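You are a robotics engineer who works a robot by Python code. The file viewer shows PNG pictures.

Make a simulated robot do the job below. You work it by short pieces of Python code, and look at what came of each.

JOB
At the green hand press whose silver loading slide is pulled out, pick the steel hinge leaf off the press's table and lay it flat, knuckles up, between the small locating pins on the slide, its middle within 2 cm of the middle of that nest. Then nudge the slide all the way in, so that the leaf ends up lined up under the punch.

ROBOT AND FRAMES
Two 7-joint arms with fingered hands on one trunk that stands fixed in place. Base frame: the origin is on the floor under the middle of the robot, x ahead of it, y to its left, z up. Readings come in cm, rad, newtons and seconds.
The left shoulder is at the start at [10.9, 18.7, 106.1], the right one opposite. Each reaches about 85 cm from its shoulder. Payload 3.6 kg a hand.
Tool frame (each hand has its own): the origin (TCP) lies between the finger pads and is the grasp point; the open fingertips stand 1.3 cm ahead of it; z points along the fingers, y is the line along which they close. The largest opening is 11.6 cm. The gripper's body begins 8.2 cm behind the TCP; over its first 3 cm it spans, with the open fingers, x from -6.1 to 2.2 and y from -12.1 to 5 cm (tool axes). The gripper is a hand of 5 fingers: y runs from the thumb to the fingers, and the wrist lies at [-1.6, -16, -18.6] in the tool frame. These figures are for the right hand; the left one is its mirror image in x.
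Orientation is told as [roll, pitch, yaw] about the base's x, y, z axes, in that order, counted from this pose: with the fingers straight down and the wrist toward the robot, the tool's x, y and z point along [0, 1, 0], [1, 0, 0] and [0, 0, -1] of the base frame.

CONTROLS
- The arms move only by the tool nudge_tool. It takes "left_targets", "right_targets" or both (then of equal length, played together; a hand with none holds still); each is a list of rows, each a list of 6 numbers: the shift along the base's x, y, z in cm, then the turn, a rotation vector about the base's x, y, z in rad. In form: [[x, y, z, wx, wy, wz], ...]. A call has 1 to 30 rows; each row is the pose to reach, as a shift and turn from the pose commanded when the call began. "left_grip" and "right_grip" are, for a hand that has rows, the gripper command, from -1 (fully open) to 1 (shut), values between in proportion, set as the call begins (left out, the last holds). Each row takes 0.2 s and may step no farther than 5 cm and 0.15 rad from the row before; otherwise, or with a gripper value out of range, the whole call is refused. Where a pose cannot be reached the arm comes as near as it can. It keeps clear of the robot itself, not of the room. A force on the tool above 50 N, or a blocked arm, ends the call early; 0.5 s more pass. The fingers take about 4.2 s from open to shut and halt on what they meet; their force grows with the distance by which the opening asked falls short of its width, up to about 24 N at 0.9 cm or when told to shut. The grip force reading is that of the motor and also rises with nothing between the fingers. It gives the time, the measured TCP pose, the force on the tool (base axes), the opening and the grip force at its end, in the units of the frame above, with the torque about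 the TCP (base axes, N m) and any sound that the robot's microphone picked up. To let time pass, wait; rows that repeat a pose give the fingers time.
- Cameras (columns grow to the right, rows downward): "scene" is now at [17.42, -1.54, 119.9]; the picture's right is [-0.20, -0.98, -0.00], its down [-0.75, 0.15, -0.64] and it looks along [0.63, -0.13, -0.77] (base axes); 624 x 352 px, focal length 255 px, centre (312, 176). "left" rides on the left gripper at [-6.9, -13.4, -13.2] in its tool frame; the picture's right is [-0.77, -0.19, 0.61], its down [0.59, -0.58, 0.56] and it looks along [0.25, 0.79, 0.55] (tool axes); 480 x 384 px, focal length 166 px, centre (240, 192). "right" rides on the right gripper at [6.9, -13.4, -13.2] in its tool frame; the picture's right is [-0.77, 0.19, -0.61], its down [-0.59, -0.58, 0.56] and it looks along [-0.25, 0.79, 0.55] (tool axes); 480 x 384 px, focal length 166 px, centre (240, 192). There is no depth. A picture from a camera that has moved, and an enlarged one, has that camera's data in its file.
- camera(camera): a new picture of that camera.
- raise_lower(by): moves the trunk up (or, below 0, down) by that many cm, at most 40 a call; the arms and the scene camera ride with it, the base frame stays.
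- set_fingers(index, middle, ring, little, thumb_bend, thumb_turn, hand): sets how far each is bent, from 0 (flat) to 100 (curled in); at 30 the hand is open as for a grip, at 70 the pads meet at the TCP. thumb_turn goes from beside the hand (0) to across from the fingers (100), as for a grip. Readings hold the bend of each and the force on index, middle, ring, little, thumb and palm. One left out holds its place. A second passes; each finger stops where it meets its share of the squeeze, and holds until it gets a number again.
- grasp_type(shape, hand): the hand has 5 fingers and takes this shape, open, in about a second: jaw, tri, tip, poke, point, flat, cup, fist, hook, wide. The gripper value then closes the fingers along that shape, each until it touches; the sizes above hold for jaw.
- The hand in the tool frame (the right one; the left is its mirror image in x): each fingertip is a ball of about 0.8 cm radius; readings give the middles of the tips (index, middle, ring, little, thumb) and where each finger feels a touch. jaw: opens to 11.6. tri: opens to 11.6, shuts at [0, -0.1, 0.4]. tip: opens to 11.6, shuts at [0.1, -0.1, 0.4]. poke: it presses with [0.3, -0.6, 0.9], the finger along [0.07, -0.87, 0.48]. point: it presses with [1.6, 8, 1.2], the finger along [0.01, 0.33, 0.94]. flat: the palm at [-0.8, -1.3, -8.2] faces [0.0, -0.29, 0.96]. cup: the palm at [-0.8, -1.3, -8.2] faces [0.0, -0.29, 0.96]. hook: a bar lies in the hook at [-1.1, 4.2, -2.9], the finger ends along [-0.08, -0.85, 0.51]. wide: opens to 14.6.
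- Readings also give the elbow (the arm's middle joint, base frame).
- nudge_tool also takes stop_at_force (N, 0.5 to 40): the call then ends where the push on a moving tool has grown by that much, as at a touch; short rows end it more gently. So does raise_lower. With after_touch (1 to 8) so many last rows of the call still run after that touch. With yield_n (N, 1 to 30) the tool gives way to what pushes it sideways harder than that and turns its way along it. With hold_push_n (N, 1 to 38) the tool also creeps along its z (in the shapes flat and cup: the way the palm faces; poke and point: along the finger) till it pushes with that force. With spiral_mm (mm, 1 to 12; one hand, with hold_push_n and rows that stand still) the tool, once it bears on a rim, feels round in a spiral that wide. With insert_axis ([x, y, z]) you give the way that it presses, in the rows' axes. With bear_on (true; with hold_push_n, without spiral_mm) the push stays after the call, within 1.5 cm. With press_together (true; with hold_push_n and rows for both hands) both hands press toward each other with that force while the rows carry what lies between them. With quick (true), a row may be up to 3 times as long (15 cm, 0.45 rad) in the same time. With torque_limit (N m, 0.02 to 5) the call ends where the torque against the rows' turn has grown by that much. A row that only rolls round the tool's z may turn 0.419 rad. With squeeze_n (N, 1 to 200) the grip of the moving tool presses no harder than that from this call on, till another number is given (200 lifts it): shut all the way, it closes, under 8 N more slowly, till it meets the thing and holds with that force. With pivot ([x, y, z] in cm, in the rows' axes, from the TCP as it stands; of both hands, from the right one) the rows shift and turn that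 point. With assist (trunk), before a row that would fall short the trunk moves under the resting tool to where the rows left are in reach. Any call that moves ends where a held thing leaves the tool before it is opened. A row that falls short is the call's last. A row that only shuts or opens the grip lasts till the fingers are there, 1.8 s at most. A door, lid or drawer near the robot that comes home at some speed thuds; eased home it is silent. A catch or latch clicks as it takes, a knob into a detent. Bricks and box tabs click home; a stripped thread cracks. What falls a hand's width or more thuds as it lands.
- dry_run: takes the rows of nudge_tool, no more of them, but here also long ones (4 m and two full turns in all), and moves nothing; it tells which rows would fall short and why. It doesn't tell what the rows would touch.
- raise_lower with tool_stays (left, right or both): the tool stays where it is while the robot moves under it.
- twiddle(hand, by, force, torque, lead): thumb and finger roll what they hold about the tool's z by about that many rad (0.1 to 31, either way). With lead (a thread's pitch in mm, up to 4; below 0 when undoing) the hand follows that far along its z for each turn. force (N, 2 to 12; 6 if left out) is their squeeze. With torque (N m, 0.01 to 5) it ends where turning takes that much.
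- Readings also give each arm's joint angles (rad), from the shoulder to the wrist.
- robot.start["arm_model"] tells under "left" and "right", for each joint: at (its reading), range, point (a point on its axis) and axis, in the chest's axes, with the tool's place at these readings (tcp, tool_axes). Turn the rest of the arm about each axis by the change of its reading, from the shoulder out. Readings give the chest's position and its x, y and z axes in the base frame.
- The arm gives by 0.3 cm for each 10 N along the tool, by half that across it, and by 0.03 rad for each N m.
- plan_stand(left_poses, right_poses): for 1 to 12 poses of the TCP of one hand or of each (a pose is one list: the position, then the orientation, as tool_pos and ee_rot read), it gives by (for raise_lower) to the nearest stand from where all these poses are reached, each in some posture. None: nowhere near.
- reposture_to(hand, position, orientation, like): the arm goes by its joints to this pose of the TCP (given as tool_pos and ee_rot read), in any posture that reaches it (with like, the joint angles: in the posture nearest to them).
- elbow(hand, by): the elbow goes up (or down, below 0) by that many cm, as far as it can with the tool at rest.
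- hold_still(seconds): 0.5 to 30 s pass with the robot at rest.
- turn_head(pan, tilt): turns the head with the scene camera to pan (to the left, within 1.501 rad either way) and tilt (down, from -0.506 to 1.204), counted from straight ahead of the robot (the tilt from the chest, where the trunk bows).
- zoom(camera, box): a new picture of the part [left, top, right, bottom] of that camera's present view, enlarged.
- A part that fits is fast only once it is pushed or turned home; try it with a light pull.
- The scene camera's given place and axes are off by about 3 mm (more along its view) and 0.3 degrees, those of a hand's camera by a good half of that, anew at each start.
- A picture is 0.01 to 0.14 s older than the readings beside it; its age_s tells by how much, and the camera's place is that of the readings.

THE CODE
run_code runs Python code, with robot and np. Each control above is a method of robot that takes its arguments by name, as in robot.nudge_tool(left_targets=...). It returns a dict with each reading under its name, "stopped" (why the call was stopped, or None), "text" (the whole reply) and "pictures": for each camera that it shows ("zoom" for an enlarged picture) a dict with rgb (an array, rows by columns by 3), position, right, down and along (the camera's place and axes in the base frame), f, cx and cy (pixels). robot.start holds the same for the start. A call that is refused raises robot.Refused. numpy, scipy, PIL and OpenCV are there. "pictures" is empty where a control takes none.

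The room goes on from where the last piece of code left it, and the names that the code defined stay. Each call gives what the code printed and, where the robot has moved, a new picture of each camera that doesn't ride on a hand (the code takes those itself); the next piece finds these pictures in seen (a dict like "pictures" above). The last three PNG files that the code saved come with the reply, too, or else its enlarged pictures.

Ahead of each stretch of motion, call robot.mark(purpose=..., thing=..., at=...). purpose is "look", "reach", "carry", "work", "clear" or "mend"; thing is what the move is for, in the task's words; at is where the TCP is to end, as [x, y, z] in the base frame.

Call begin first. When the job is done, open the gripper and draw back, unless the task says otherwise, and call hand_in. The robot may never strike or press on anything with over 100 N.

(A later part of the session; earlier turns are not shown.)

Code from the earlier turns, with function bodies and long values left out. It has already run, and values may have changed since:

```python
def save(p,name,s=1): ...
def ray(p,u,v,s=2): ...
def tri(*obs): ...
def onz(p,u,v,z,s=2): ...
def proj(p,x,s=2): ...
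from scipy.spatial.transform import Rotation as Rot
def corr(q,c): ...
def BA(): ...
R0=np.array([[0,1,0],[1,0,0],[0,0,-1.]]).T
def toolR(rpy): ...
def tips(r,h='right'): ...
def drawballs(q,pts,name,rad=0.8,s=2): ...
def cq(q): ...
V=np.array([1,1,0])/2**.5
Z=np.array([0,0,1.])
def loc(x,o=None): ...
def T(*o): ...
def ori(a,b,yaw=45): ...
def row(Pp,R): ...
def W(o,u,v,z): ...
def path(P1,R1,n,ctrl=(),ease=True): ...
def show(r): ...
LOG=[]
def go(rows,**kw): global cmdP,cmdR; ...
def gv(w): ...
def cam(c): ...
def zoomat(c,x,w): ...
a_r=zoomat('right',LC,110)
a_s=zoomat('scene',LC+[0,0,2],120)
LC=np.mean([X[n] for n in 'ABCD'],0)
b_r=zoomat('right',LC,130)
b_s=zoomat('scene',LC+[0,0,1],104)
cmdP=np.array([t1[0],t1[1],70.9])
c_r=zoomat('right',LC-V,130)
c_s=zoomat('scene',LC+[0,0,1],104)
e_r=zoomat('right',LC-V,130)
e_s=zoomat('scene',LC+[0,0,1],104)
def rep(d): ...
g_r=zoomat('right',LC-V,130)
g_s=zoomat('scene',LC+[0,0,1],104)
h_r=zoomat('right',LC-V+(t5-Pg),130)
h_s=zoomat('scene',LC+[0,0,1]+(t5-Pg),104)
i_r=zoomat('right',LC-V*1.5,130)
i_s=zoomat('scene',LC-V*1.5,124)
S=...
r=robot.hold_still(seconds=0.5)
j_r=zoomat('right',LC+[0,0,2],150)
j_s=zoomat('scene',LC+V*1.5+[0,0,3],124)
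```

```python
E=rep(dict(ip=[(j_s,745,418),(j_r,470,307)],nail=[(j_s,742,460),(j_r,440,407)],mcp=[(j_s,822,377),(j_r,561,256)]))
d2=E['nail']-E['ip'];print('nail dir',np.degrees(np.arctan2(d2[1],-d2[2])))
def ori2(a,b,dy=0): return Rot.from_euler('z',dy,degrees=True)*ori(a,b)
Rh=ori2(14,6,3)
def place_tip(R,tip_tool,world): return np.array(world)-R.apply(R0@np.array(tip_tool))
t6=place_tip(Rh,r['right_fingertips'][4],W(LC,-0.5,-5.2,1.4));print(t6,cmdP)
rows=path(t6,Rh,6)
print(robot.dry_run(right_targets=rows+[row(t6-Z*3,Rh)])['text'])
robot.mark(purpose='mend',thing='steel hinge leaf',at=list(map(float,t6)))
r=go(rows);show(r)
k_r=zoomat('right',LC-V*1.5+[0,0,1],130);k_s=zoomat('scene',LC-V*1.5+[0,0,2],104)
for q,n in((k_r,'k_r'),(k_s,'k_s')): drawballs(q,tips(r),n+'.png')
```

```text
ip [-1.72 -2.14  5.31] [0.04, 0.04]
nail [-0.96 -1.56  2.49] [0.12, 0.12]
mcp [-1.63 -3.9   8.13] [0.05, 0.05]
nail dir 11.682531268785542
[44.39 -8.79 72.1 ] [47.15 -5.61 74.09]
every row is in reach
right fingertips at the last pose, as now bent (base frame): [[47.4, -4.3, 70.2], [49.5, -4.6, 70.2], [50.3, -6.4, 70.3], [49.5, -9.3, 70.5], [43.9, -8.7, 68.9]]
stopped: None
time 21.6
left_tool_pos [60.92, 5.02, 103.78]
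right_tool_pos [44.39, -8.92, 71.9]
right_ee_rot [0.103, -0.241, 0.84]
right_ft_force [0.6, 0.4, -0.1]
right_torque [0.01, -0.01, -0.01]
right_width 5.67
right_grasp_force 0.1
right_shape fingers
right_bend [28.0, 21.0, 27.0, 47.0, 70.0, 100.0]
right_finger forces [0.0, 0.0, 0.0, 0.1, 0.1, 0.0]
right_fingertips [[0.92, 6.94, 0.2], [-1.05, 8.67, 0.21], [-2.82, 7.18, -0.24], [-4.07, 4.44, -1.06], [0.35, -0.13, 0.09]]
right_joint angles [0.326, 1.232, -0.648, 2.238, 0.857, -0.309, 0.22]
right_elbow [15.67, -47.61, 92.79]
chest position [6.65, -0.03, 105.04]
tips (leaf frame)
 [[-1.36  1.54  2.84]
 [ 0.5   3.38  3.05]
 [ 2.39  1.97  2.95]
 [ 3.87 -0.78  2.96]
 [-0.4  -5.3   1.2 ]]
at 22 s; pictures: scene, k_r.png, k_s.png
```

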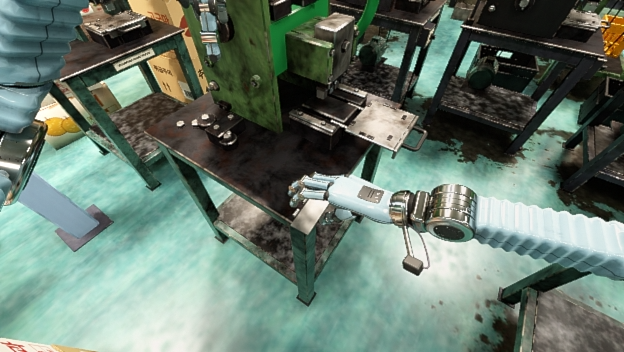

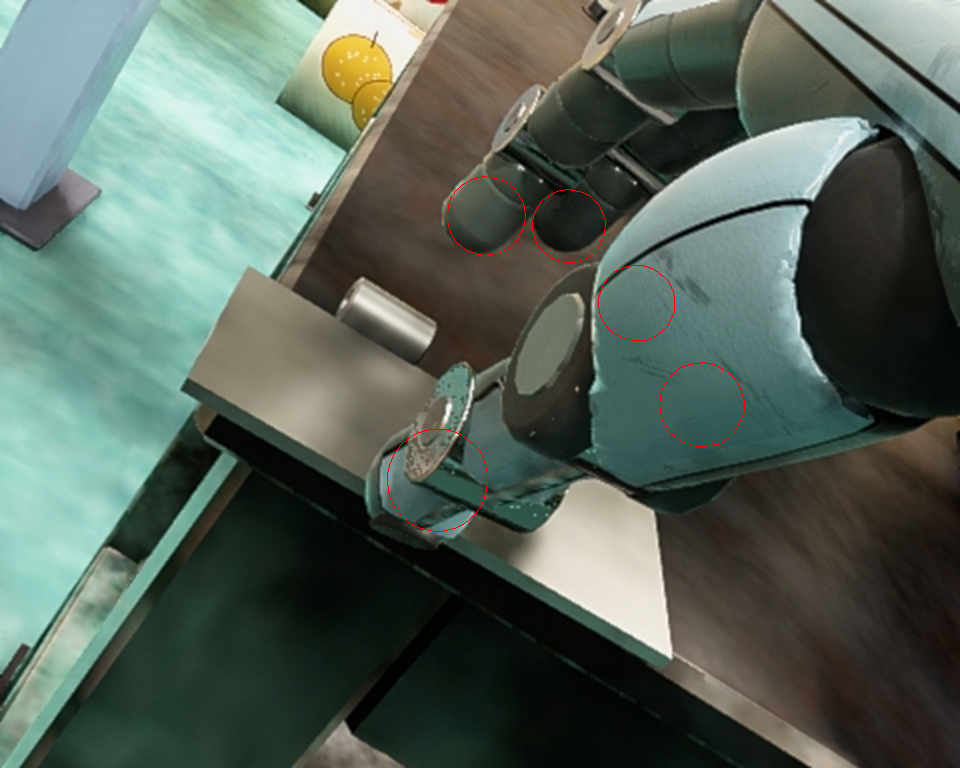

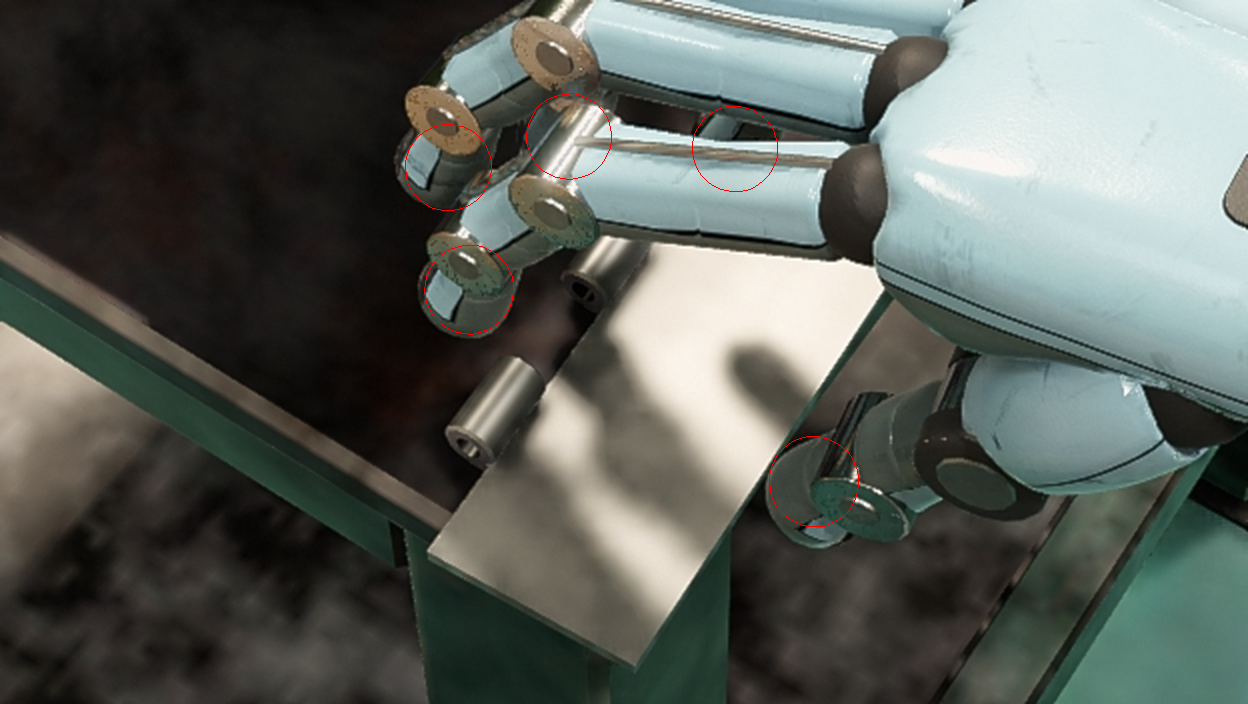

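```python
E=rep(dict(th=[(k_s,812,503),(k_r,420,495)],idx=[(k_s,466,292),(k_r,482,214)],D=[(k_s,428,549),(k_r,247,266)],C=[(k_s,637,664),(k_r,188,378)],kn=[(k_s,467,444),(k_r,350,297)],ip=[(k_s,861,511),(k_r,436,420)]))
print('tcp from cam',k_r['position']-toolR(r['right_ee_rot'])@[6.9,-13.4,-13.2],r['right_tool_pos'],cmdP)
r=robot.set_fingers(index=24,ring=24,little=20,hand='right');LOG.append(r);show(r)
```

```text
th [-0.54 -5.38  0.82] [0.05, 0.05]
idx [-1.44  1.56  2.83] [0.01, 0.01]
D [-4.76  0.21 -0.36] [0.06, 0.06]
C [-4.52 -4.24 -0.34] [0.05, 0.05]
kn [-2.71  0.8  -0.01] [0.02, 0.02]
ip [-1.34 -6.76  2.94] [0.01, 0.01]
tcp from cam [44.28 -9.01 71.86] [44.39, -8.92, 71.9] [44.39 -8.79 72.1 ]
stopped: None
time 22.9
left_tool_pos [60.92, 5.02, 103.78]
right_tool_pos [44.4, -8.9, 71.93]
right_ee_rot [0.103, -0.239, 0.84]
right_ft_force [0.4, 0.8, 0.0]
right_mean force [-0.07, -0.06, 0.06]
right_torque [0.01, 0.0, 0.01]
right_width 6.35
right_grasp_force 0.1
right_shape fingers
right_bend [24.0, 18.0, 24.0, 35.0, 75.0, 100.0]
right_finger forces [0.1, 0.1, 0.1, 0.0, 0.0, 0.0]
right_fingertips [[0.89, 7.7, -0.01], [-1.05, 9.4, -0.24], [-2.92, 7.8, -0.44], [-4.45, 6.22, -1.91], [0.39, -0.11, 0.09]]
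right_joint angles [0.326, 1.232, -0.646, 2.238, 0.857, -0.311, 0.222]
right_elbow [15.31, -47.44, 92.9]
chest position [6.65, -0.03, 105.04]
tips (leaf frame)
 [[-1.35  2.26  3.24]
 [ 0.51  4.01  3.67]
 [ 2.47  2.55  3.3 ]
 [ 4.24  0.8   4.19]
 [-0.45 -5.26  1.24]]
at 23 s; pictures: scene
```

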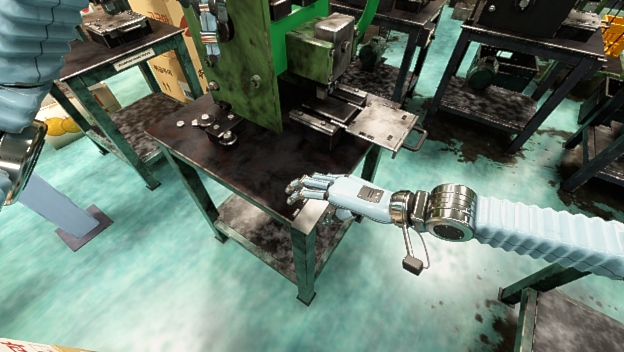

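```python
cmdP=np.array([44.36,-8.94,71.9])
Rh2=ori2(13.5,8,3)
ta=place_tip(Rh2,[0.37,-0.12,0.09],W(LC,-0.75,-4.78,0))
zi=(ta+Rh2.apply(R0@np.array([0.9,6.2,0.5])))[2]-LC[2]
t7=ta+Z*(0.3-zi);print(t7-cmdP, loc(t7+Rh2.apply(R0@np.array([0.37,-0.12,0.09]))),loc(t7+Rh2.apply(R0@np.array([0.9,6.2,0.5]))),loc(t7+Rh2.apply(R0@np.array([-2.8,6.25,0]))))
rows=path(t7+Z*0.4-V*0.32,Rh2,5)+[row(t7+Z*0.1-V*0.18,Rh2),row(t7,Rh2)]
robot.mark(purpose='reach',thing='steel hinge leaf',at=list(map(float,t7)))
r=go(rows,stop_at_force=3);show(r)
m_r=zoomat('right',LC-V*1.5,130);m_s=zoomat('scene',LC-V*1.5+[0,0,1],104)
for q,n in((m_r,'m_r'),(m_s,'m_s')): drawballs(q,tips(r),n+'.png')
```

```text
[ 0.16  0.61 -2.07] [-0.75 -4.78 -0.85] [-1.66  1.4   0.3 ] [2.07 1.65 0.29]
stopped: None
time 24.9
left_tool_pos [60.93, 5.02, 103.78]
right_tool_pos [44.58, -8.35, 69.84]
right_ee_rot [0.134, -0.234, 0.838]
right_ft_force [-0.4, 0.4, 0.4]
right_torque [-0.03, -0.05, 0.0]
right_width 6.55
right_grasp_force 0.2
right_shape fingers
right_bend [24.0, 18.0, 24.0, 21.0, 71.0, 100.0]
right_finger forces [0.1, 0.1, 0.0, 0.0, 0.0, 0.1]
right_fingertips [[0.89, 7.7, -0.01], [-1.05, 9.4, -0.24], [-2.92, 7.8, -0.44], [-4.81, 7.39, -2.63], [0.35, -0.27, 0.07]]
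right_joint angles [0.374, 1.203, -0.726, 2.175, 0.89, -0.276, 0.185]
right_elbow [16.39, -47.17, 92.12]
chest position [6.65, -0.02, 105.04]
tips (leaf frame)
 [[-1.59  2.78  1.14]
 [ 0.27  4.54  1.5 ]
 [ 2.23  3.1   1.08]
 [ 4.43  2.37  2.85]
 [-0.67 -4.9  -0.86]]
at 25 s; pictures: scene, m_r.png, m_s.png
```

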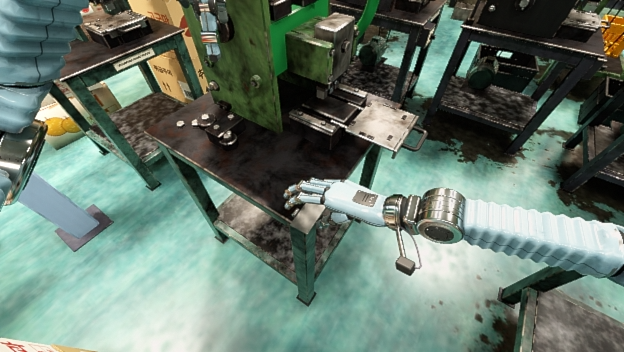

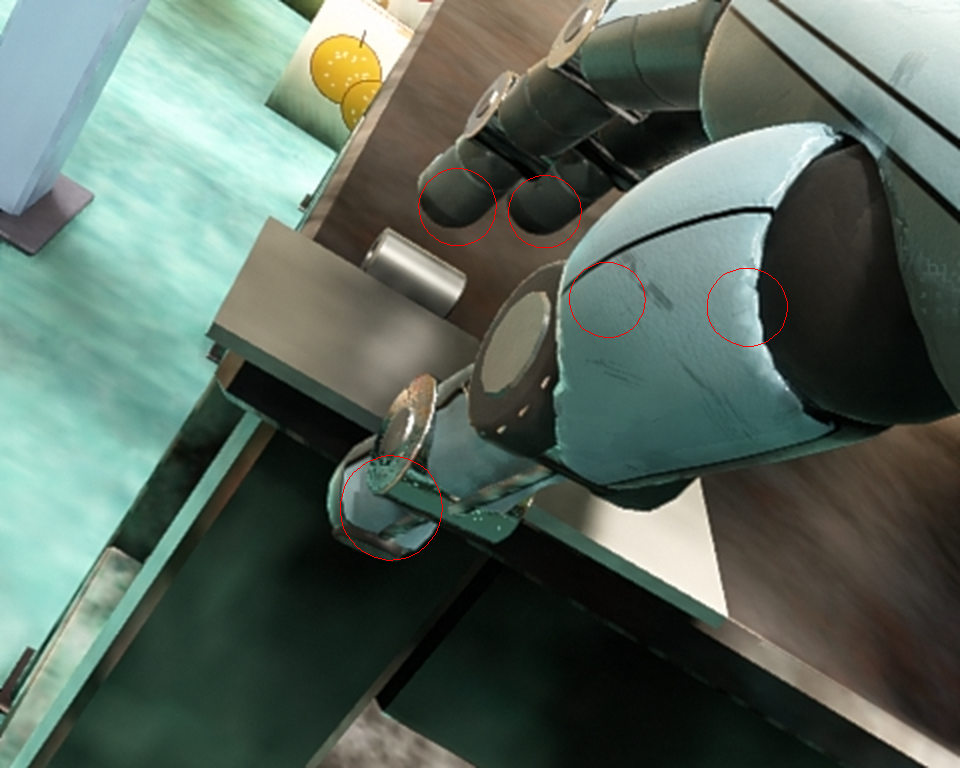

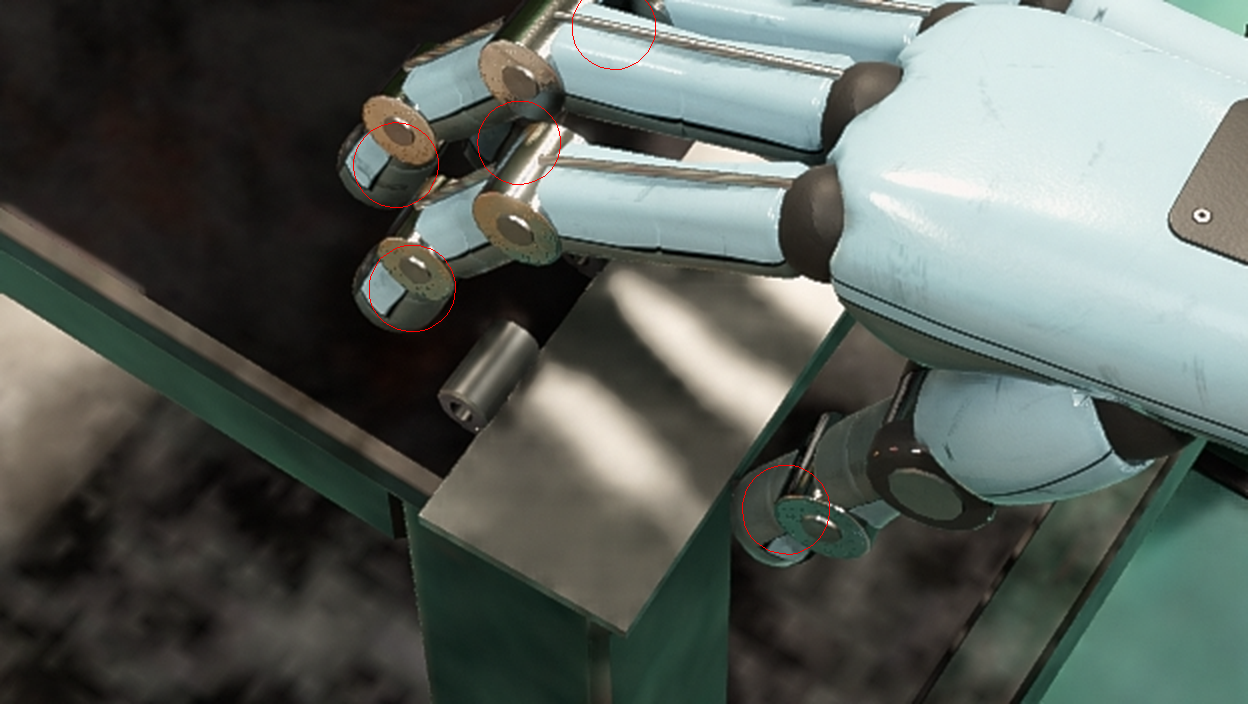

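```python
print({n:loc(onz(cq(m_s),u,v,70.3))[:2] for n,(u,v) in dict(D=(418,516),C=(625,632)).items()})
robot.mark(purpose='reach',thing='steel hinge leaf',at=list(map(float,cmdP)))
r=robot.set_fingers(index=38,ring=36,hand='right');LOG.append(r);show(r)
n_r=zoomat('right',LC-V*1.5,130);n_s=zoomat('scene',LC-V*1.5+[0,0,1],104)
for q,n in((n_r,'n_r'),(n_s,'n_s')): drawballs(q,tips(r),n+'.png')
```

```text
{'D': array([-4.73,  0.41]), 'C': array([-4.54, -4.  ])}
stopped: None
time 26.1
left_tool_pos [60.93, 5.02, 103.78]
right_tool_pos [44.57, -8.33, 69.85]
right_ee_rot [0.134, -0.234, 0.838]
right_ft_force [-0.6, 0.4, -0.4]
right_mean force [0.16, 0.16, 0.53]
right_torque [-0.02, 0.0, 0.04]
right_width 5.42
right_grasp_force 0.2
right_shape fingers
right_bend [33.0, 18.0, 32.0, 21.0, 70.0, 100.0]
right_finger forces [0.5, 0.0, 0.0, 0.1, 0.1, 0.0]
right_fingertips [[1.0, 6.09, 0.56], [-1.05, 9.4, -0.24], [-2.78, 6.3, 0.01], [-4.91, 7.41, -2.8], [0.25, -0.82, 0.32]]
right_touch [[0.89, 5.43, 0.28], None, None, None, None]
right_joint angles [0.372, 1.203, -0.724, 2.175, 0.89, -0.276, 0.185]
right_elbow [16.39, -47.17, 92.12]
chest position [6.65, -0.02, 105.04]
tips (leaf frame)
 [[-1.73  1.34  0.24]
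 [ 0.25  4.55  1.51]
 [ 2.08  1.74  0.33]
 [ 4.54  2.37  3.02]
 [-0.6  -5.36 -1.23]]
at 26 s; pictures: scene, n_r.png, n_s.png
```

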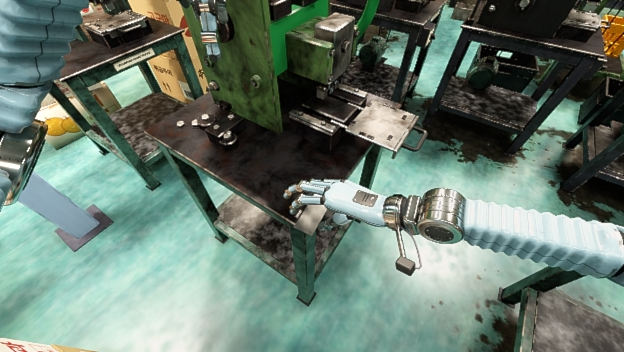

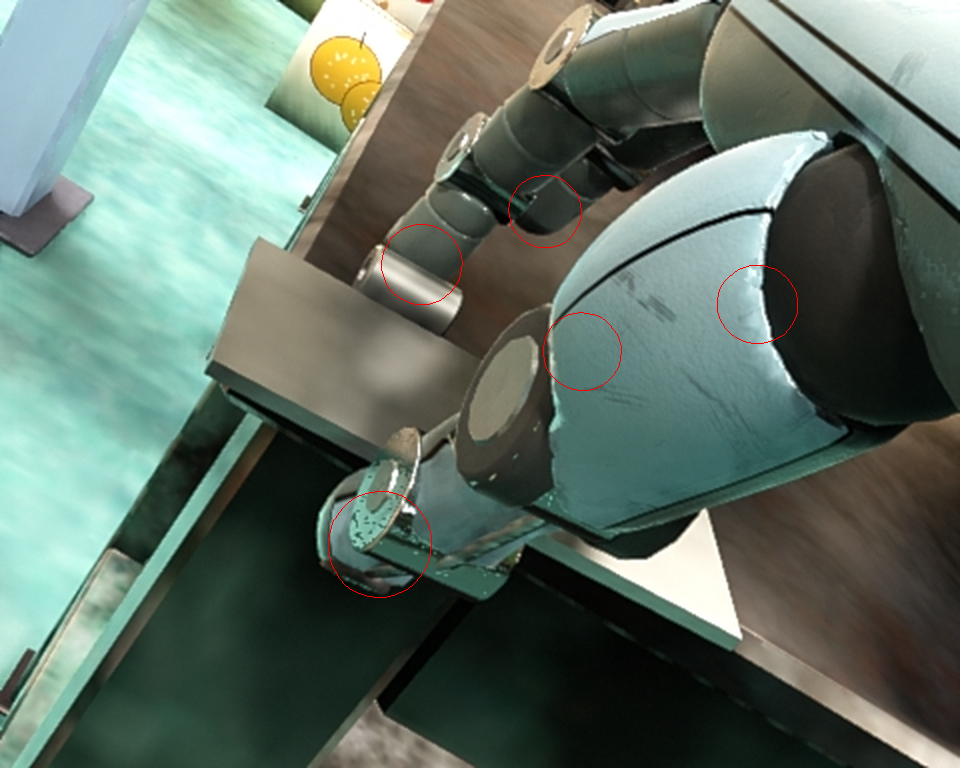

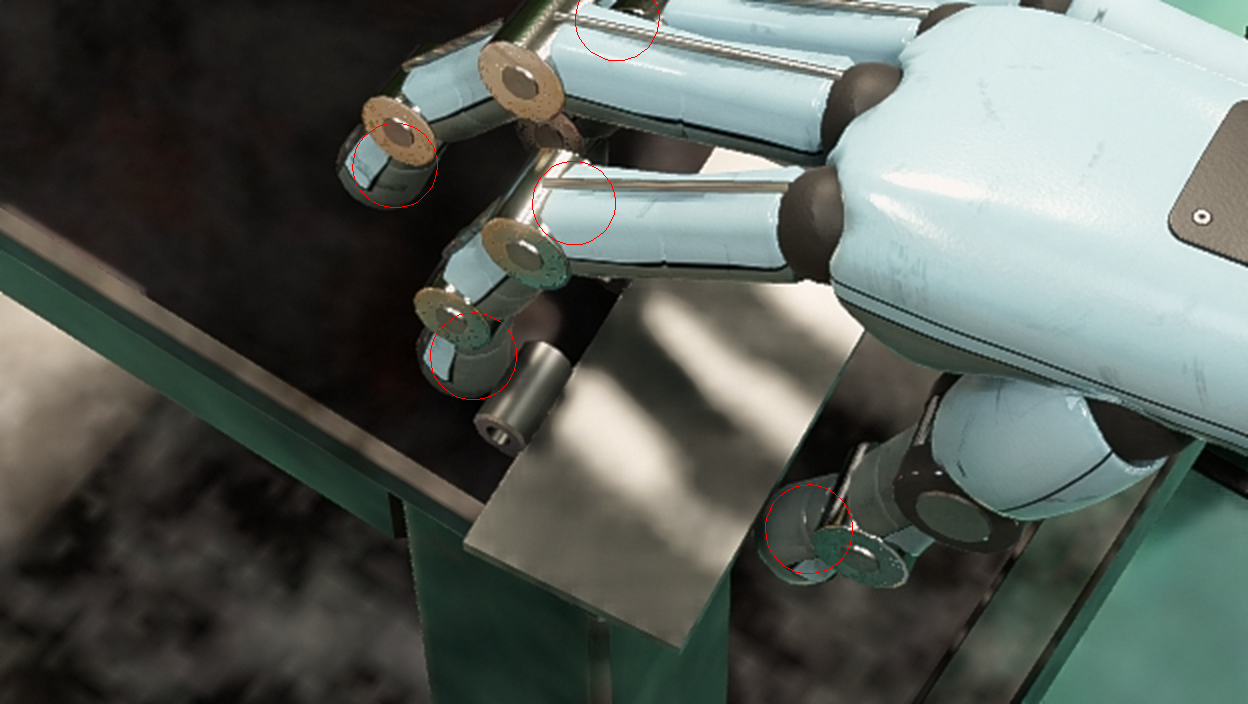

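```python
print({n:loc(onz(cq(n_s),u,v,70.3))[:2] for n,(u,v) in dict(D=(463,543),C=(680,647),e=(864,333),A=(713,148)).items()})
print({n:loc(onz(cq(n_r),u,v,70.3))[:2] for n,(u,v) in dict(D=(259,236),C=(210,359),B=(742,637),A=(707,510)).items()})
E=rep(dict(th=[(n_s,803,541),(n_r,367,538)],idx=[(n_s,462,356),(n_r,421,255)],D=[(n_s,463,543),(n_r,259,236)],C=[(n_s,680,647),(n_r,210,359)],kn=[(n_s,498,434),(n_r,365,264)],ip=[(n_s,858,556),(n_r,386,486)],mcp=[(n_s,953,517),(n_r,503,389)]))
E=rep(dict(th=[(m_s,778,521),(m_r,379,505)],ip=[(m_s,820,526),(m_r,398,430)],mcp=[(m_s,926,494),(m_r,516,342)]))
```

```text
{'D': array([-4.72, -0.59]), 'C': array([-4.24, -4.96]), 'e': array([ 3.04, -4.26]), 'A': array([5.03, 0.47])}
{'D': array([-4.73, -0.31]), 'C': array([-4.32, -4.79]), 'B': array([ 5.86, -3.65]), 'A': array([ 5.51, -0.17])}
th [-0.84 -5.4  -1.24] [0.02, 0.02]
idx [-1.85  1.49  0.33] [0.03, 0.03]
D [-4.75 -0.63 -0.17] [0.03, 0.03]
C [-4.31 -5.01 -0.17] [0.01, 0.01]
kn [-2.78  0.01  0.2 ] [0.01, 0.01]
ip [-1.43 -6.86  0.69] [0.04, 0.04]
mcp [-1.39 -8.54  3.71] [0.03, 0.03]
th [-0.86 -4.87 -0.97] [0.03, 0.03]
ip [-1.55 -6.12  1.12] [0.0, 0.0]
mcp [-1.46 -8.03  4.08] [0.03, 0.03]
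at 26 s; pictures: none, as the robot has not moved
```

```python
r=robot.set_fingers(index=38,ring=37,thumb_bend=74,hand='right');LOG.append(r);show(r)
n_r=zoomat('right',LC-V*1.5,130);n_s=zoomat('scene',LC-V*1.5+[0,0,1],104)
for q,n in((n_r,'n_r'),(n_s,'n_s')): drawballs(q,tips(r),n+'.png')
```

```text
stopped: None
time 27.3
left_tool_pos [60.92, 5.01, 103.79]
right_tool_pos [44.59, -8.33, 69.88]
right_ee_rot [0.132, -0.235, 0.837]
right_ft_force [0.3, 0.0, 0.6]
right_mean force [0.01, 0.24, 0.04]
right_torque [0.03, -0.11, -0.02]
right_width 5.4
right_grasp_force 2.8
right_shape fingers
right_bend [35.0, 18.0, 38.0, 21.0, 71.0, 100.0]
right_finger forces [0.1, 0.1, 2.8, 0.1, 1.7, 0.1]
right_fingertips [[0.8, 5.9, 0.43], [-1.05, 9.4, -0.24], [-2.66, 5.52, 0.0], [-4.91, 7.41, -2.8], [0.32, -1.02, 0.23]]
right_touch [None, None, [-2.8, 5.19, 0.3], None, [0.4, -0.33, -0.2]]
right_joint angles [0.372, 1.201, -0.724, 2.175, 0.89, -0.274, 0.185]
right_elbow [16.39, -47.17, 92.12]
chest position [6.65, -0.02, 105.04]
tips (leaf frame)
 [[-1.48  1.16  0.33]
 [ 0.27  4.56  1.55]
 [ 2.02  0.97  0.21]
 [ 4.55  2.37  3.06]
 [-0.63 -5.57 -1.15]]
at 27 s; pictures: scene, n_r.png, n_s.png
```

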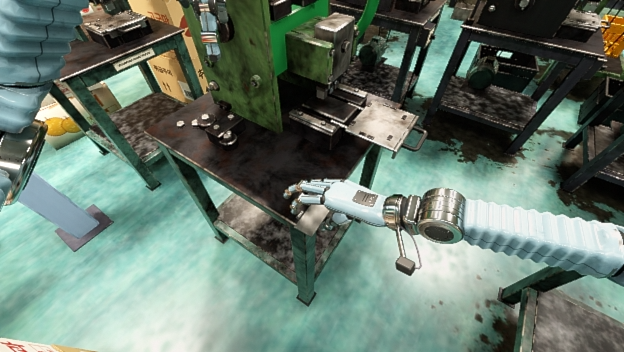

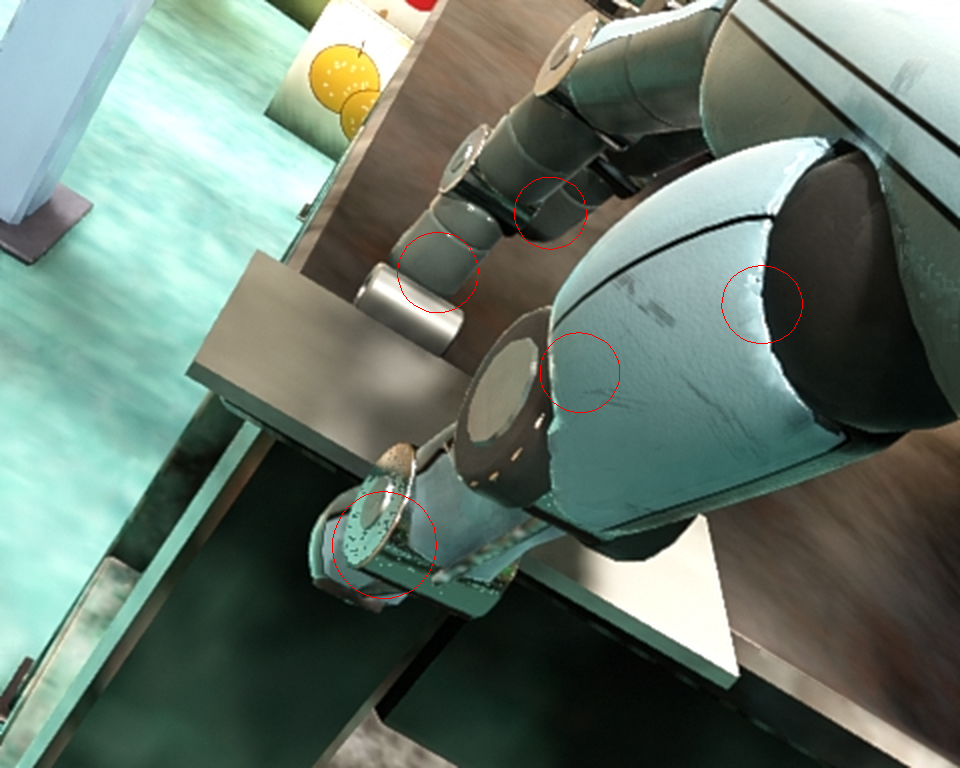

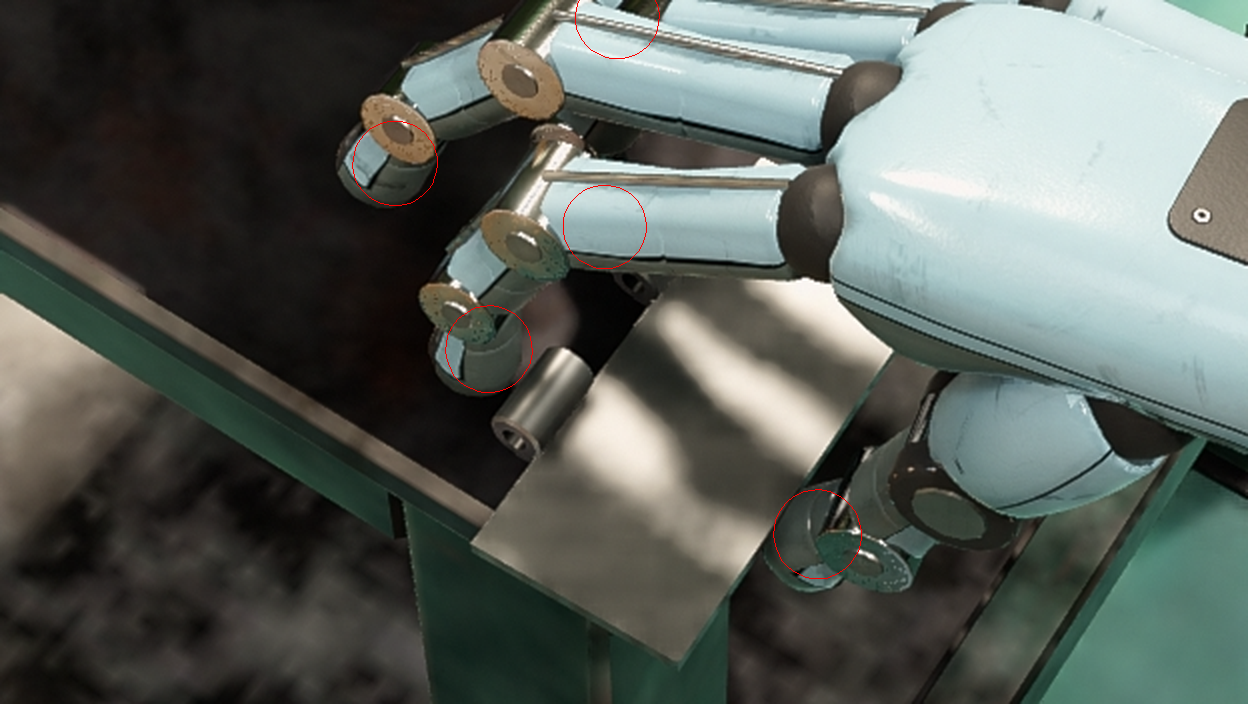

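```python
r=robot.set_fingers(index=41,hand='right');LOG.append(r);show(r)
n_r=zoomat('right',LC-V*1.5,130);n_s=zoomat('scene',LC-V*1.5+[0,0,1],104)
for q,n in((n_r,'n_r'),(n_s,'n_s')): drawballs(q,tips(r),n+'.png')
```

```text
stopped: None
time 28.2
left_tool_pos [60.93, 5.01, 103.79]
right_tool_pos [44.57, -8.34, 69.82]
right_ee_rot [0.136, -0.233, 0.838]
right_ft_force [0.7, -0.6, -0.2]
right_mean force [0.14, 0.01, 0.17]
right_torque [-0.01, -0.03, 0.0]
right_width 4.6
right_grasp_force 4.1
right_shape fingers
right_bend [38.0, 18.0, 36.0, 21.0, 70.0, 100.0]
right_finger forces [3.3, 0.1, 0.5, 0.0, 3.5, 0.1]
right_fingertips [[0.95, 5.53, 0.54], [-1.05, 9.4, -0.24], [-2.84, 5.81, -0.1], [-4.91, 7.41, -2.8], [0.36, -0.59, 0.15]]
right_touch [[1.0, 4.99, 0.05], None, [-2.72, 5.14, -0.39], None, [0.49, -0.21, -1.47]]
right_joint angles [0.372, 1.201, -0.724, 2.175, 0.89, -0.276, 0.185]
right_elbow [16.39, -47.17, 92.12]
chest position [6.65, -0.03, 105.04]
tips (leaf frame)
 [[-1.64  0.79  0.09]
 [ 0.25  4.54  1.47]
 [ 2.19  1.23  0.27]
 [ 4.55  2.36  2.97]
 [-0.68 -5.19 -1.03]]
at 28 s; pictures: scene, n_r.png, n_s.png
```

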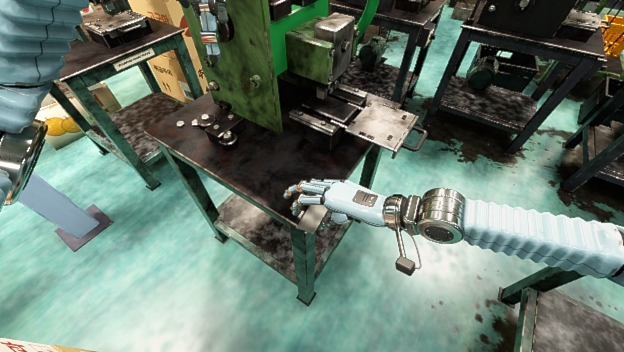

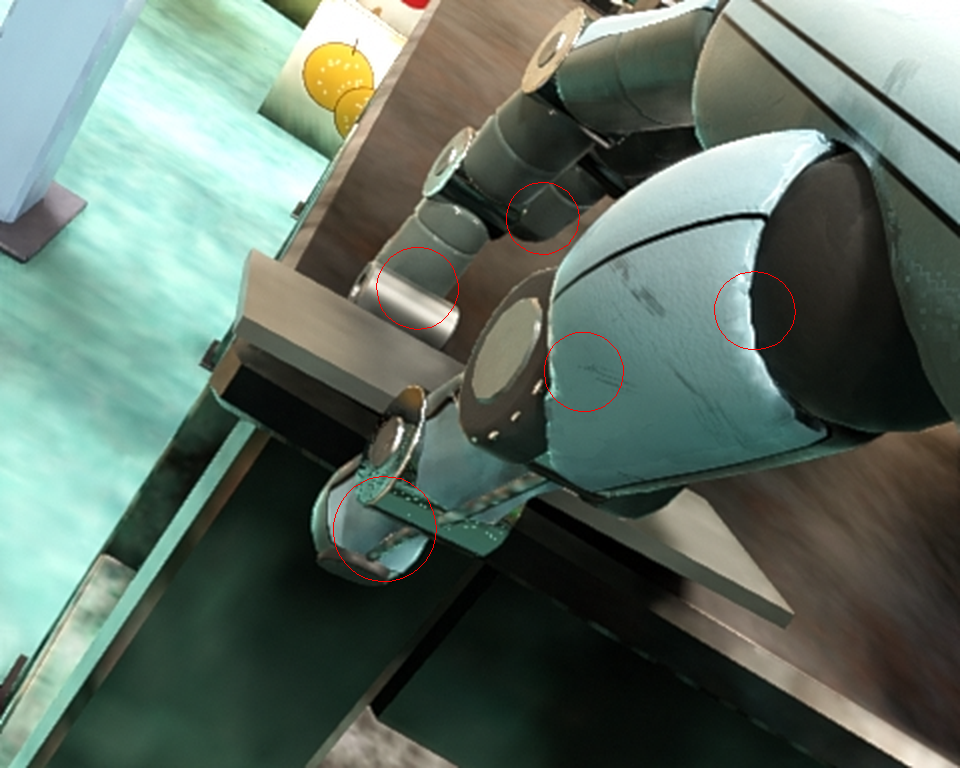

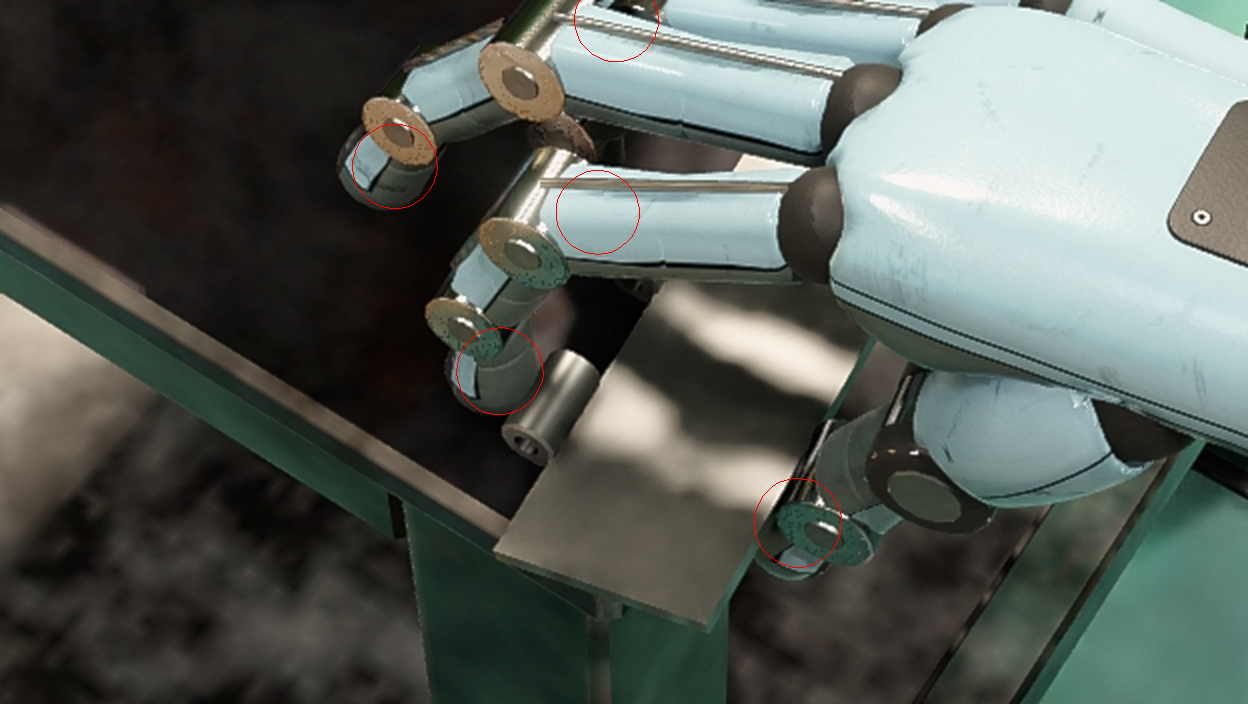

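```python
E=rep(dict(th=[(n_s,793,537),(n_r,365,527)],idx=[(n_s,492,373),(n_r,416,272)],D=[(n_s,495,550),(n_r,249,249)],C=[(n_s,708,625),(n_r,243,314)],kn=[(n_s,527,444),(n_r,359,281)],ip=[(n_s,824,533),(n_r,387,441)],mcp=[(n_s,926,496),(n_r,507,348)],dip=[(n_s,463,329),(n_r,446,163)]))
o_r=zoomat('right',W(LC,-1,-4.5,0.6),70);o_s=zoomat('scene',W(LC,-1,-2.5,0.6),64);o_l=zoomat('left',W(LC,0,-2.5,0.6),100)
for q,n in((o_r,'o_r'),(o_s,'o_s'),(o_l,'o_l')): save(q,n+'.png',2)
```

```text
th [-0.95 -5.25 -1.14] [0.02, 0.02]
idx [-1.86  0.79  0.36] [0.01, 0.01]
D [-4.72 -1.3  -0.03] [0.09, 0.09]
C [-4.28 -5.57  1.15] [0.05, 0.05]
kn [-2.74 -0.6   0.23] [0.06, 0.06]
ip [-1.63 -6.24  0.99] [0.06, 0.06]
mcp [-1.51 -8.05  3.98] [0.03, 0.03]
dip [-2.51  0.85  2.58] [0.05, 0.05]
at 28 s; pictures: o_r.png, o_s.png, o_l.png
```

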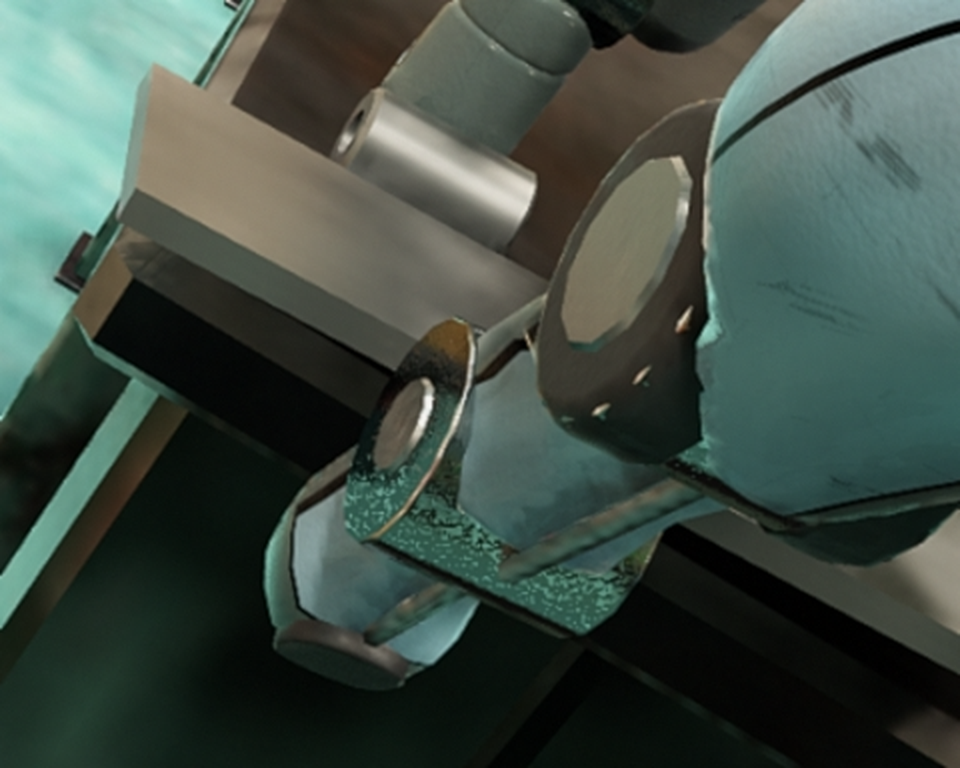

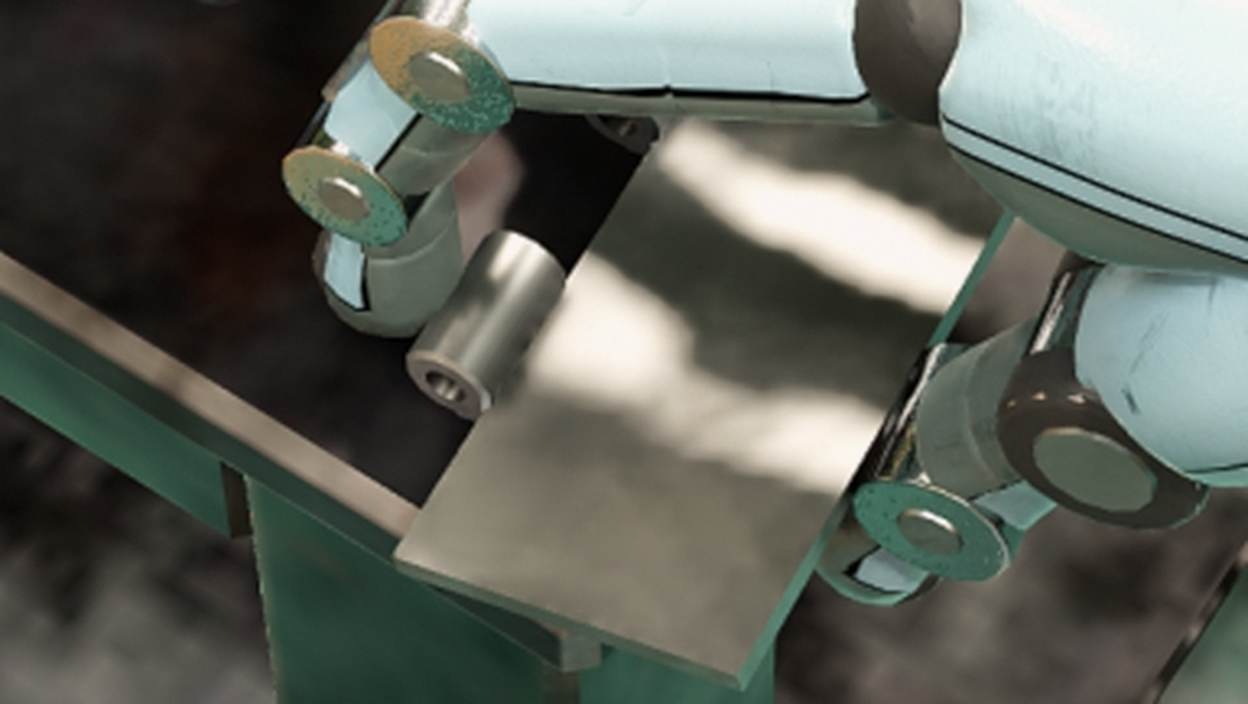

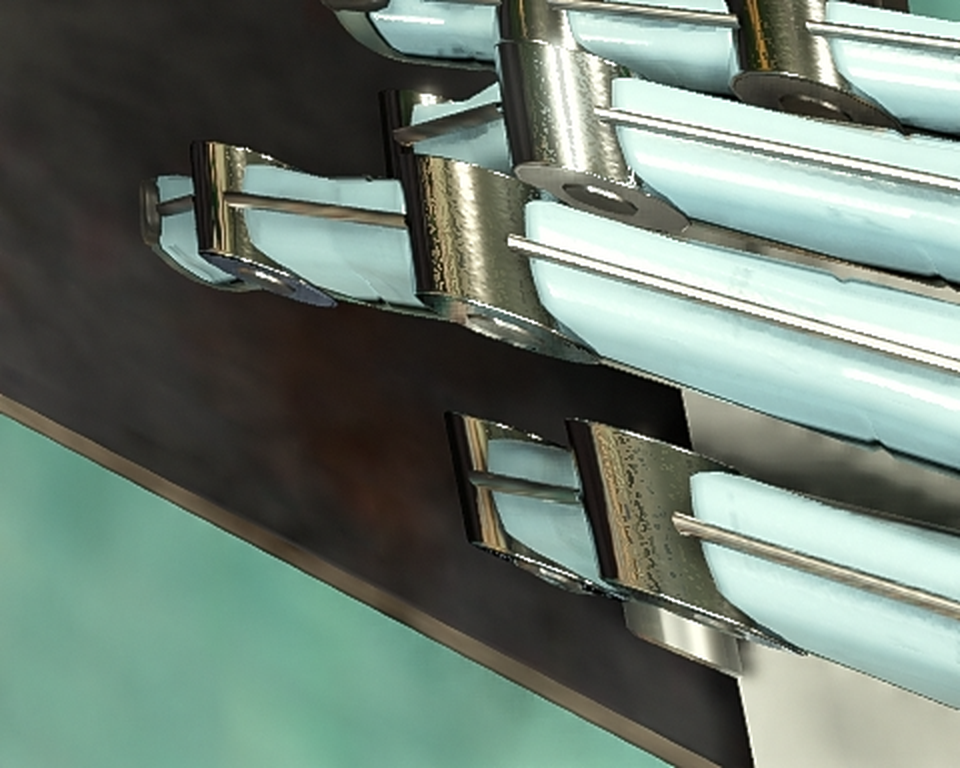

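```python
t8=cmdP+V*0.8+Z*0.03
robot.mark(purpose='mend',thing='steel hinge leaf',at=list(map(float,t8)))
r=go(path(t8,Rh2,4),stop_at_force=5);show(r)
n_r=zoomat('right',LC-V*1.5,130);n_s=zoomat('scene',LC-V*1.5+[0,0,1],104)
for q,n in((n_r,'n_r'),(n_s,'n_s')): drawballs(q,tips(r),n+'.png')
```

```text
stopped: None
time 29.5
left_tool_pos [60.93, 5.02, 103.79]
right_tool_pos [45.01, -7.64, 69.91]
right_ee_rot [0.136, -0.233, 0.838]
right_ft_force [0.0, 1.0, -0.6]
right_torque [0.01, -0.02, -0.01]
right_width 4.63
right_grasp_force 3.6
right_shape fingers
right_bend [38.0, 18.0, 36.0, 21.0, 70.0, 100.0]
right_finger forces [3.0, 0.1, 0.5, 0.1, 3.5, 0.0]
right_fingertips [[0.97, 5.43, 0.43], [-1.05, 9.4, -0.24], [-2.84, 5.81, -0.1], [-4.91, 7.41, -2.8], [0.36, -0.59, 0.15]]
right_touch [[0.98, 4.99, 0.12], None, [-2.79, 5.08, -0.25], None, [0.48, -0.33, -1.46]]
right_joint angles [0.389, 1.175, -0.726, 2.166, 0.883, -0.3, 0.19]
right_elbow [16.82, -46.47, 90.91]
chest position [6.65, -0.03, 105.04]
tips (leaf frame)
 [[-1.82  1.47  0.26]
 [ 0.07  5.35  1.56]
 [ 2.    2.04  0.36]
 [ 4.36  3.17  3.06]
 [-0.87 -4.39 -0.94]]
at 30 s; pictures: scene, n_r.png, n_s.png
```

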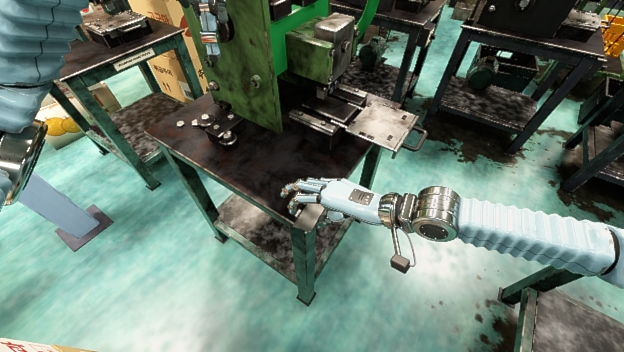

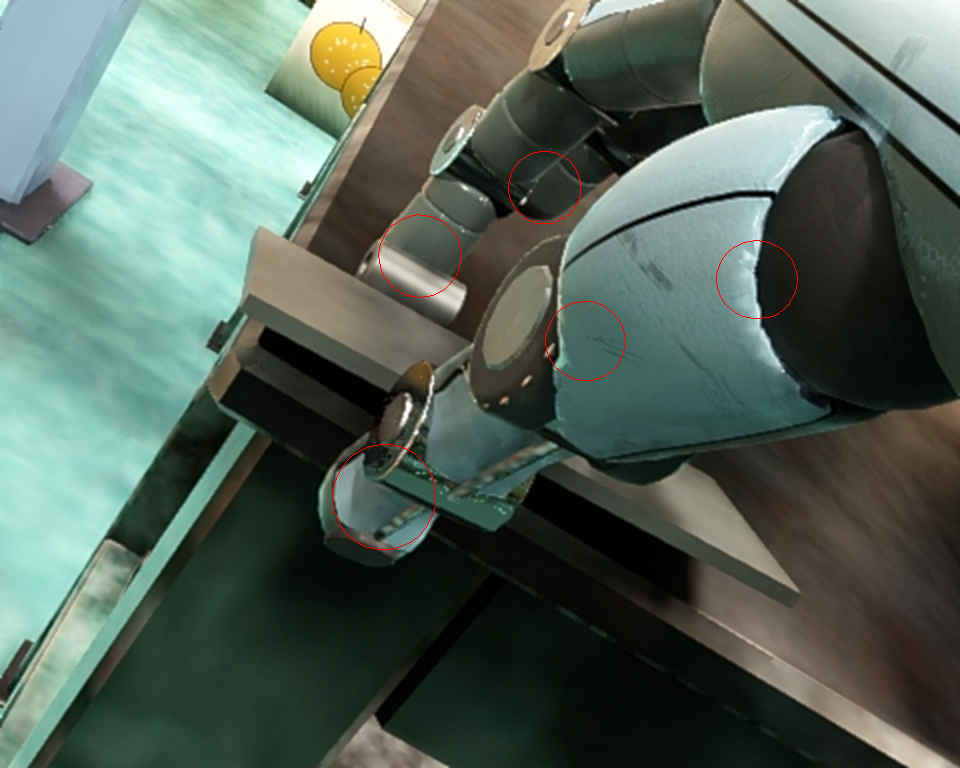

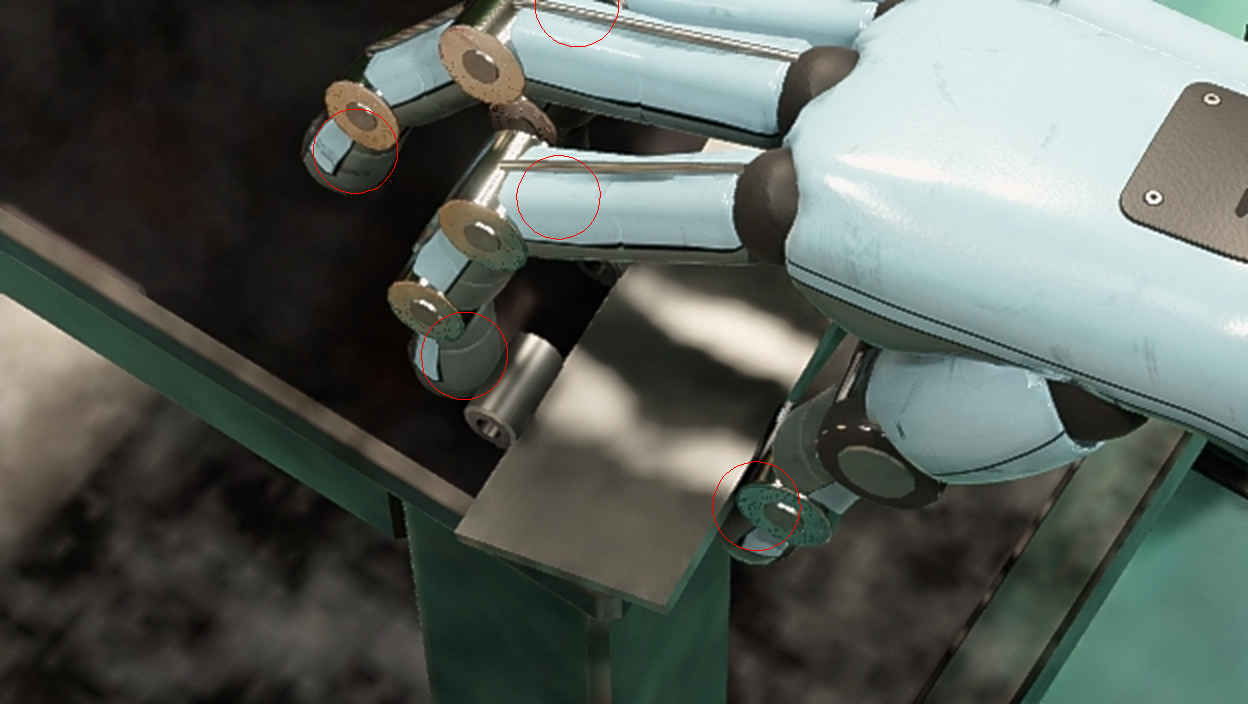

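```python
r=robot.set_fingers(index=37,ring=35,thumb_bend=64,hand='right');LOG.append(r);show(r)
n_r=zoomat('right',LC-V*1.5,130);n_s=zoomat('scene',LC-V*1.5+[0,0,1],104)
for q,n in((n_r,'n_r'),(n_s,'n_s')): drawballs(q,tips(r),n+'.png')
```

```text
stopped: None
time 30.8
left_tool_pos [60.92, 5.02, 103.78]
right_tool_pos [45.04, -7.63, 69.95]
right_ee_rot [0.136, -0.233, 0.838]
right_ft_force [-0.8, 0.0, -0.1]
right_mean force [0.07, 0.08, -0.05]
right_torque [0.01, 0.01, 0.01]
right_width 5.99
right_grasp_force 0.1
right_shape fingers
right_bend [38.0, 18.0, 35.0, 21.0, 36.0, 100.0]
right_finger forces [0.0, 0.0, 0.1, 0.0, 0.1, 0.0]
right_fingertips [[0.95, 5.53, 0.47], [-1.05, 9.4, -0.24], [-2.77, 5.87, -0.11], [-4.91, 7.41, -2.8], [0.17, -2.0, 0.5]]
right_joint angles [0.391, 1.175, -0.726, 2.166, 0.883, -0.3, 0.19]
right_elbow [16.48, -46.46, 91.18]
chest position [6.65, -0.02, 105.04]
tips (leaf frame)
 [[-1.8   1.61  0.29]
 [ 0.08  5.38  1.6 ]
 [ 1.95  2.12  0.43]
 [ 4.38  3.2   3.1 ]
 [-0.65 -5.64 -1.58]]
at 31 s; pictures: scene, n_r.png, n_s.png
```

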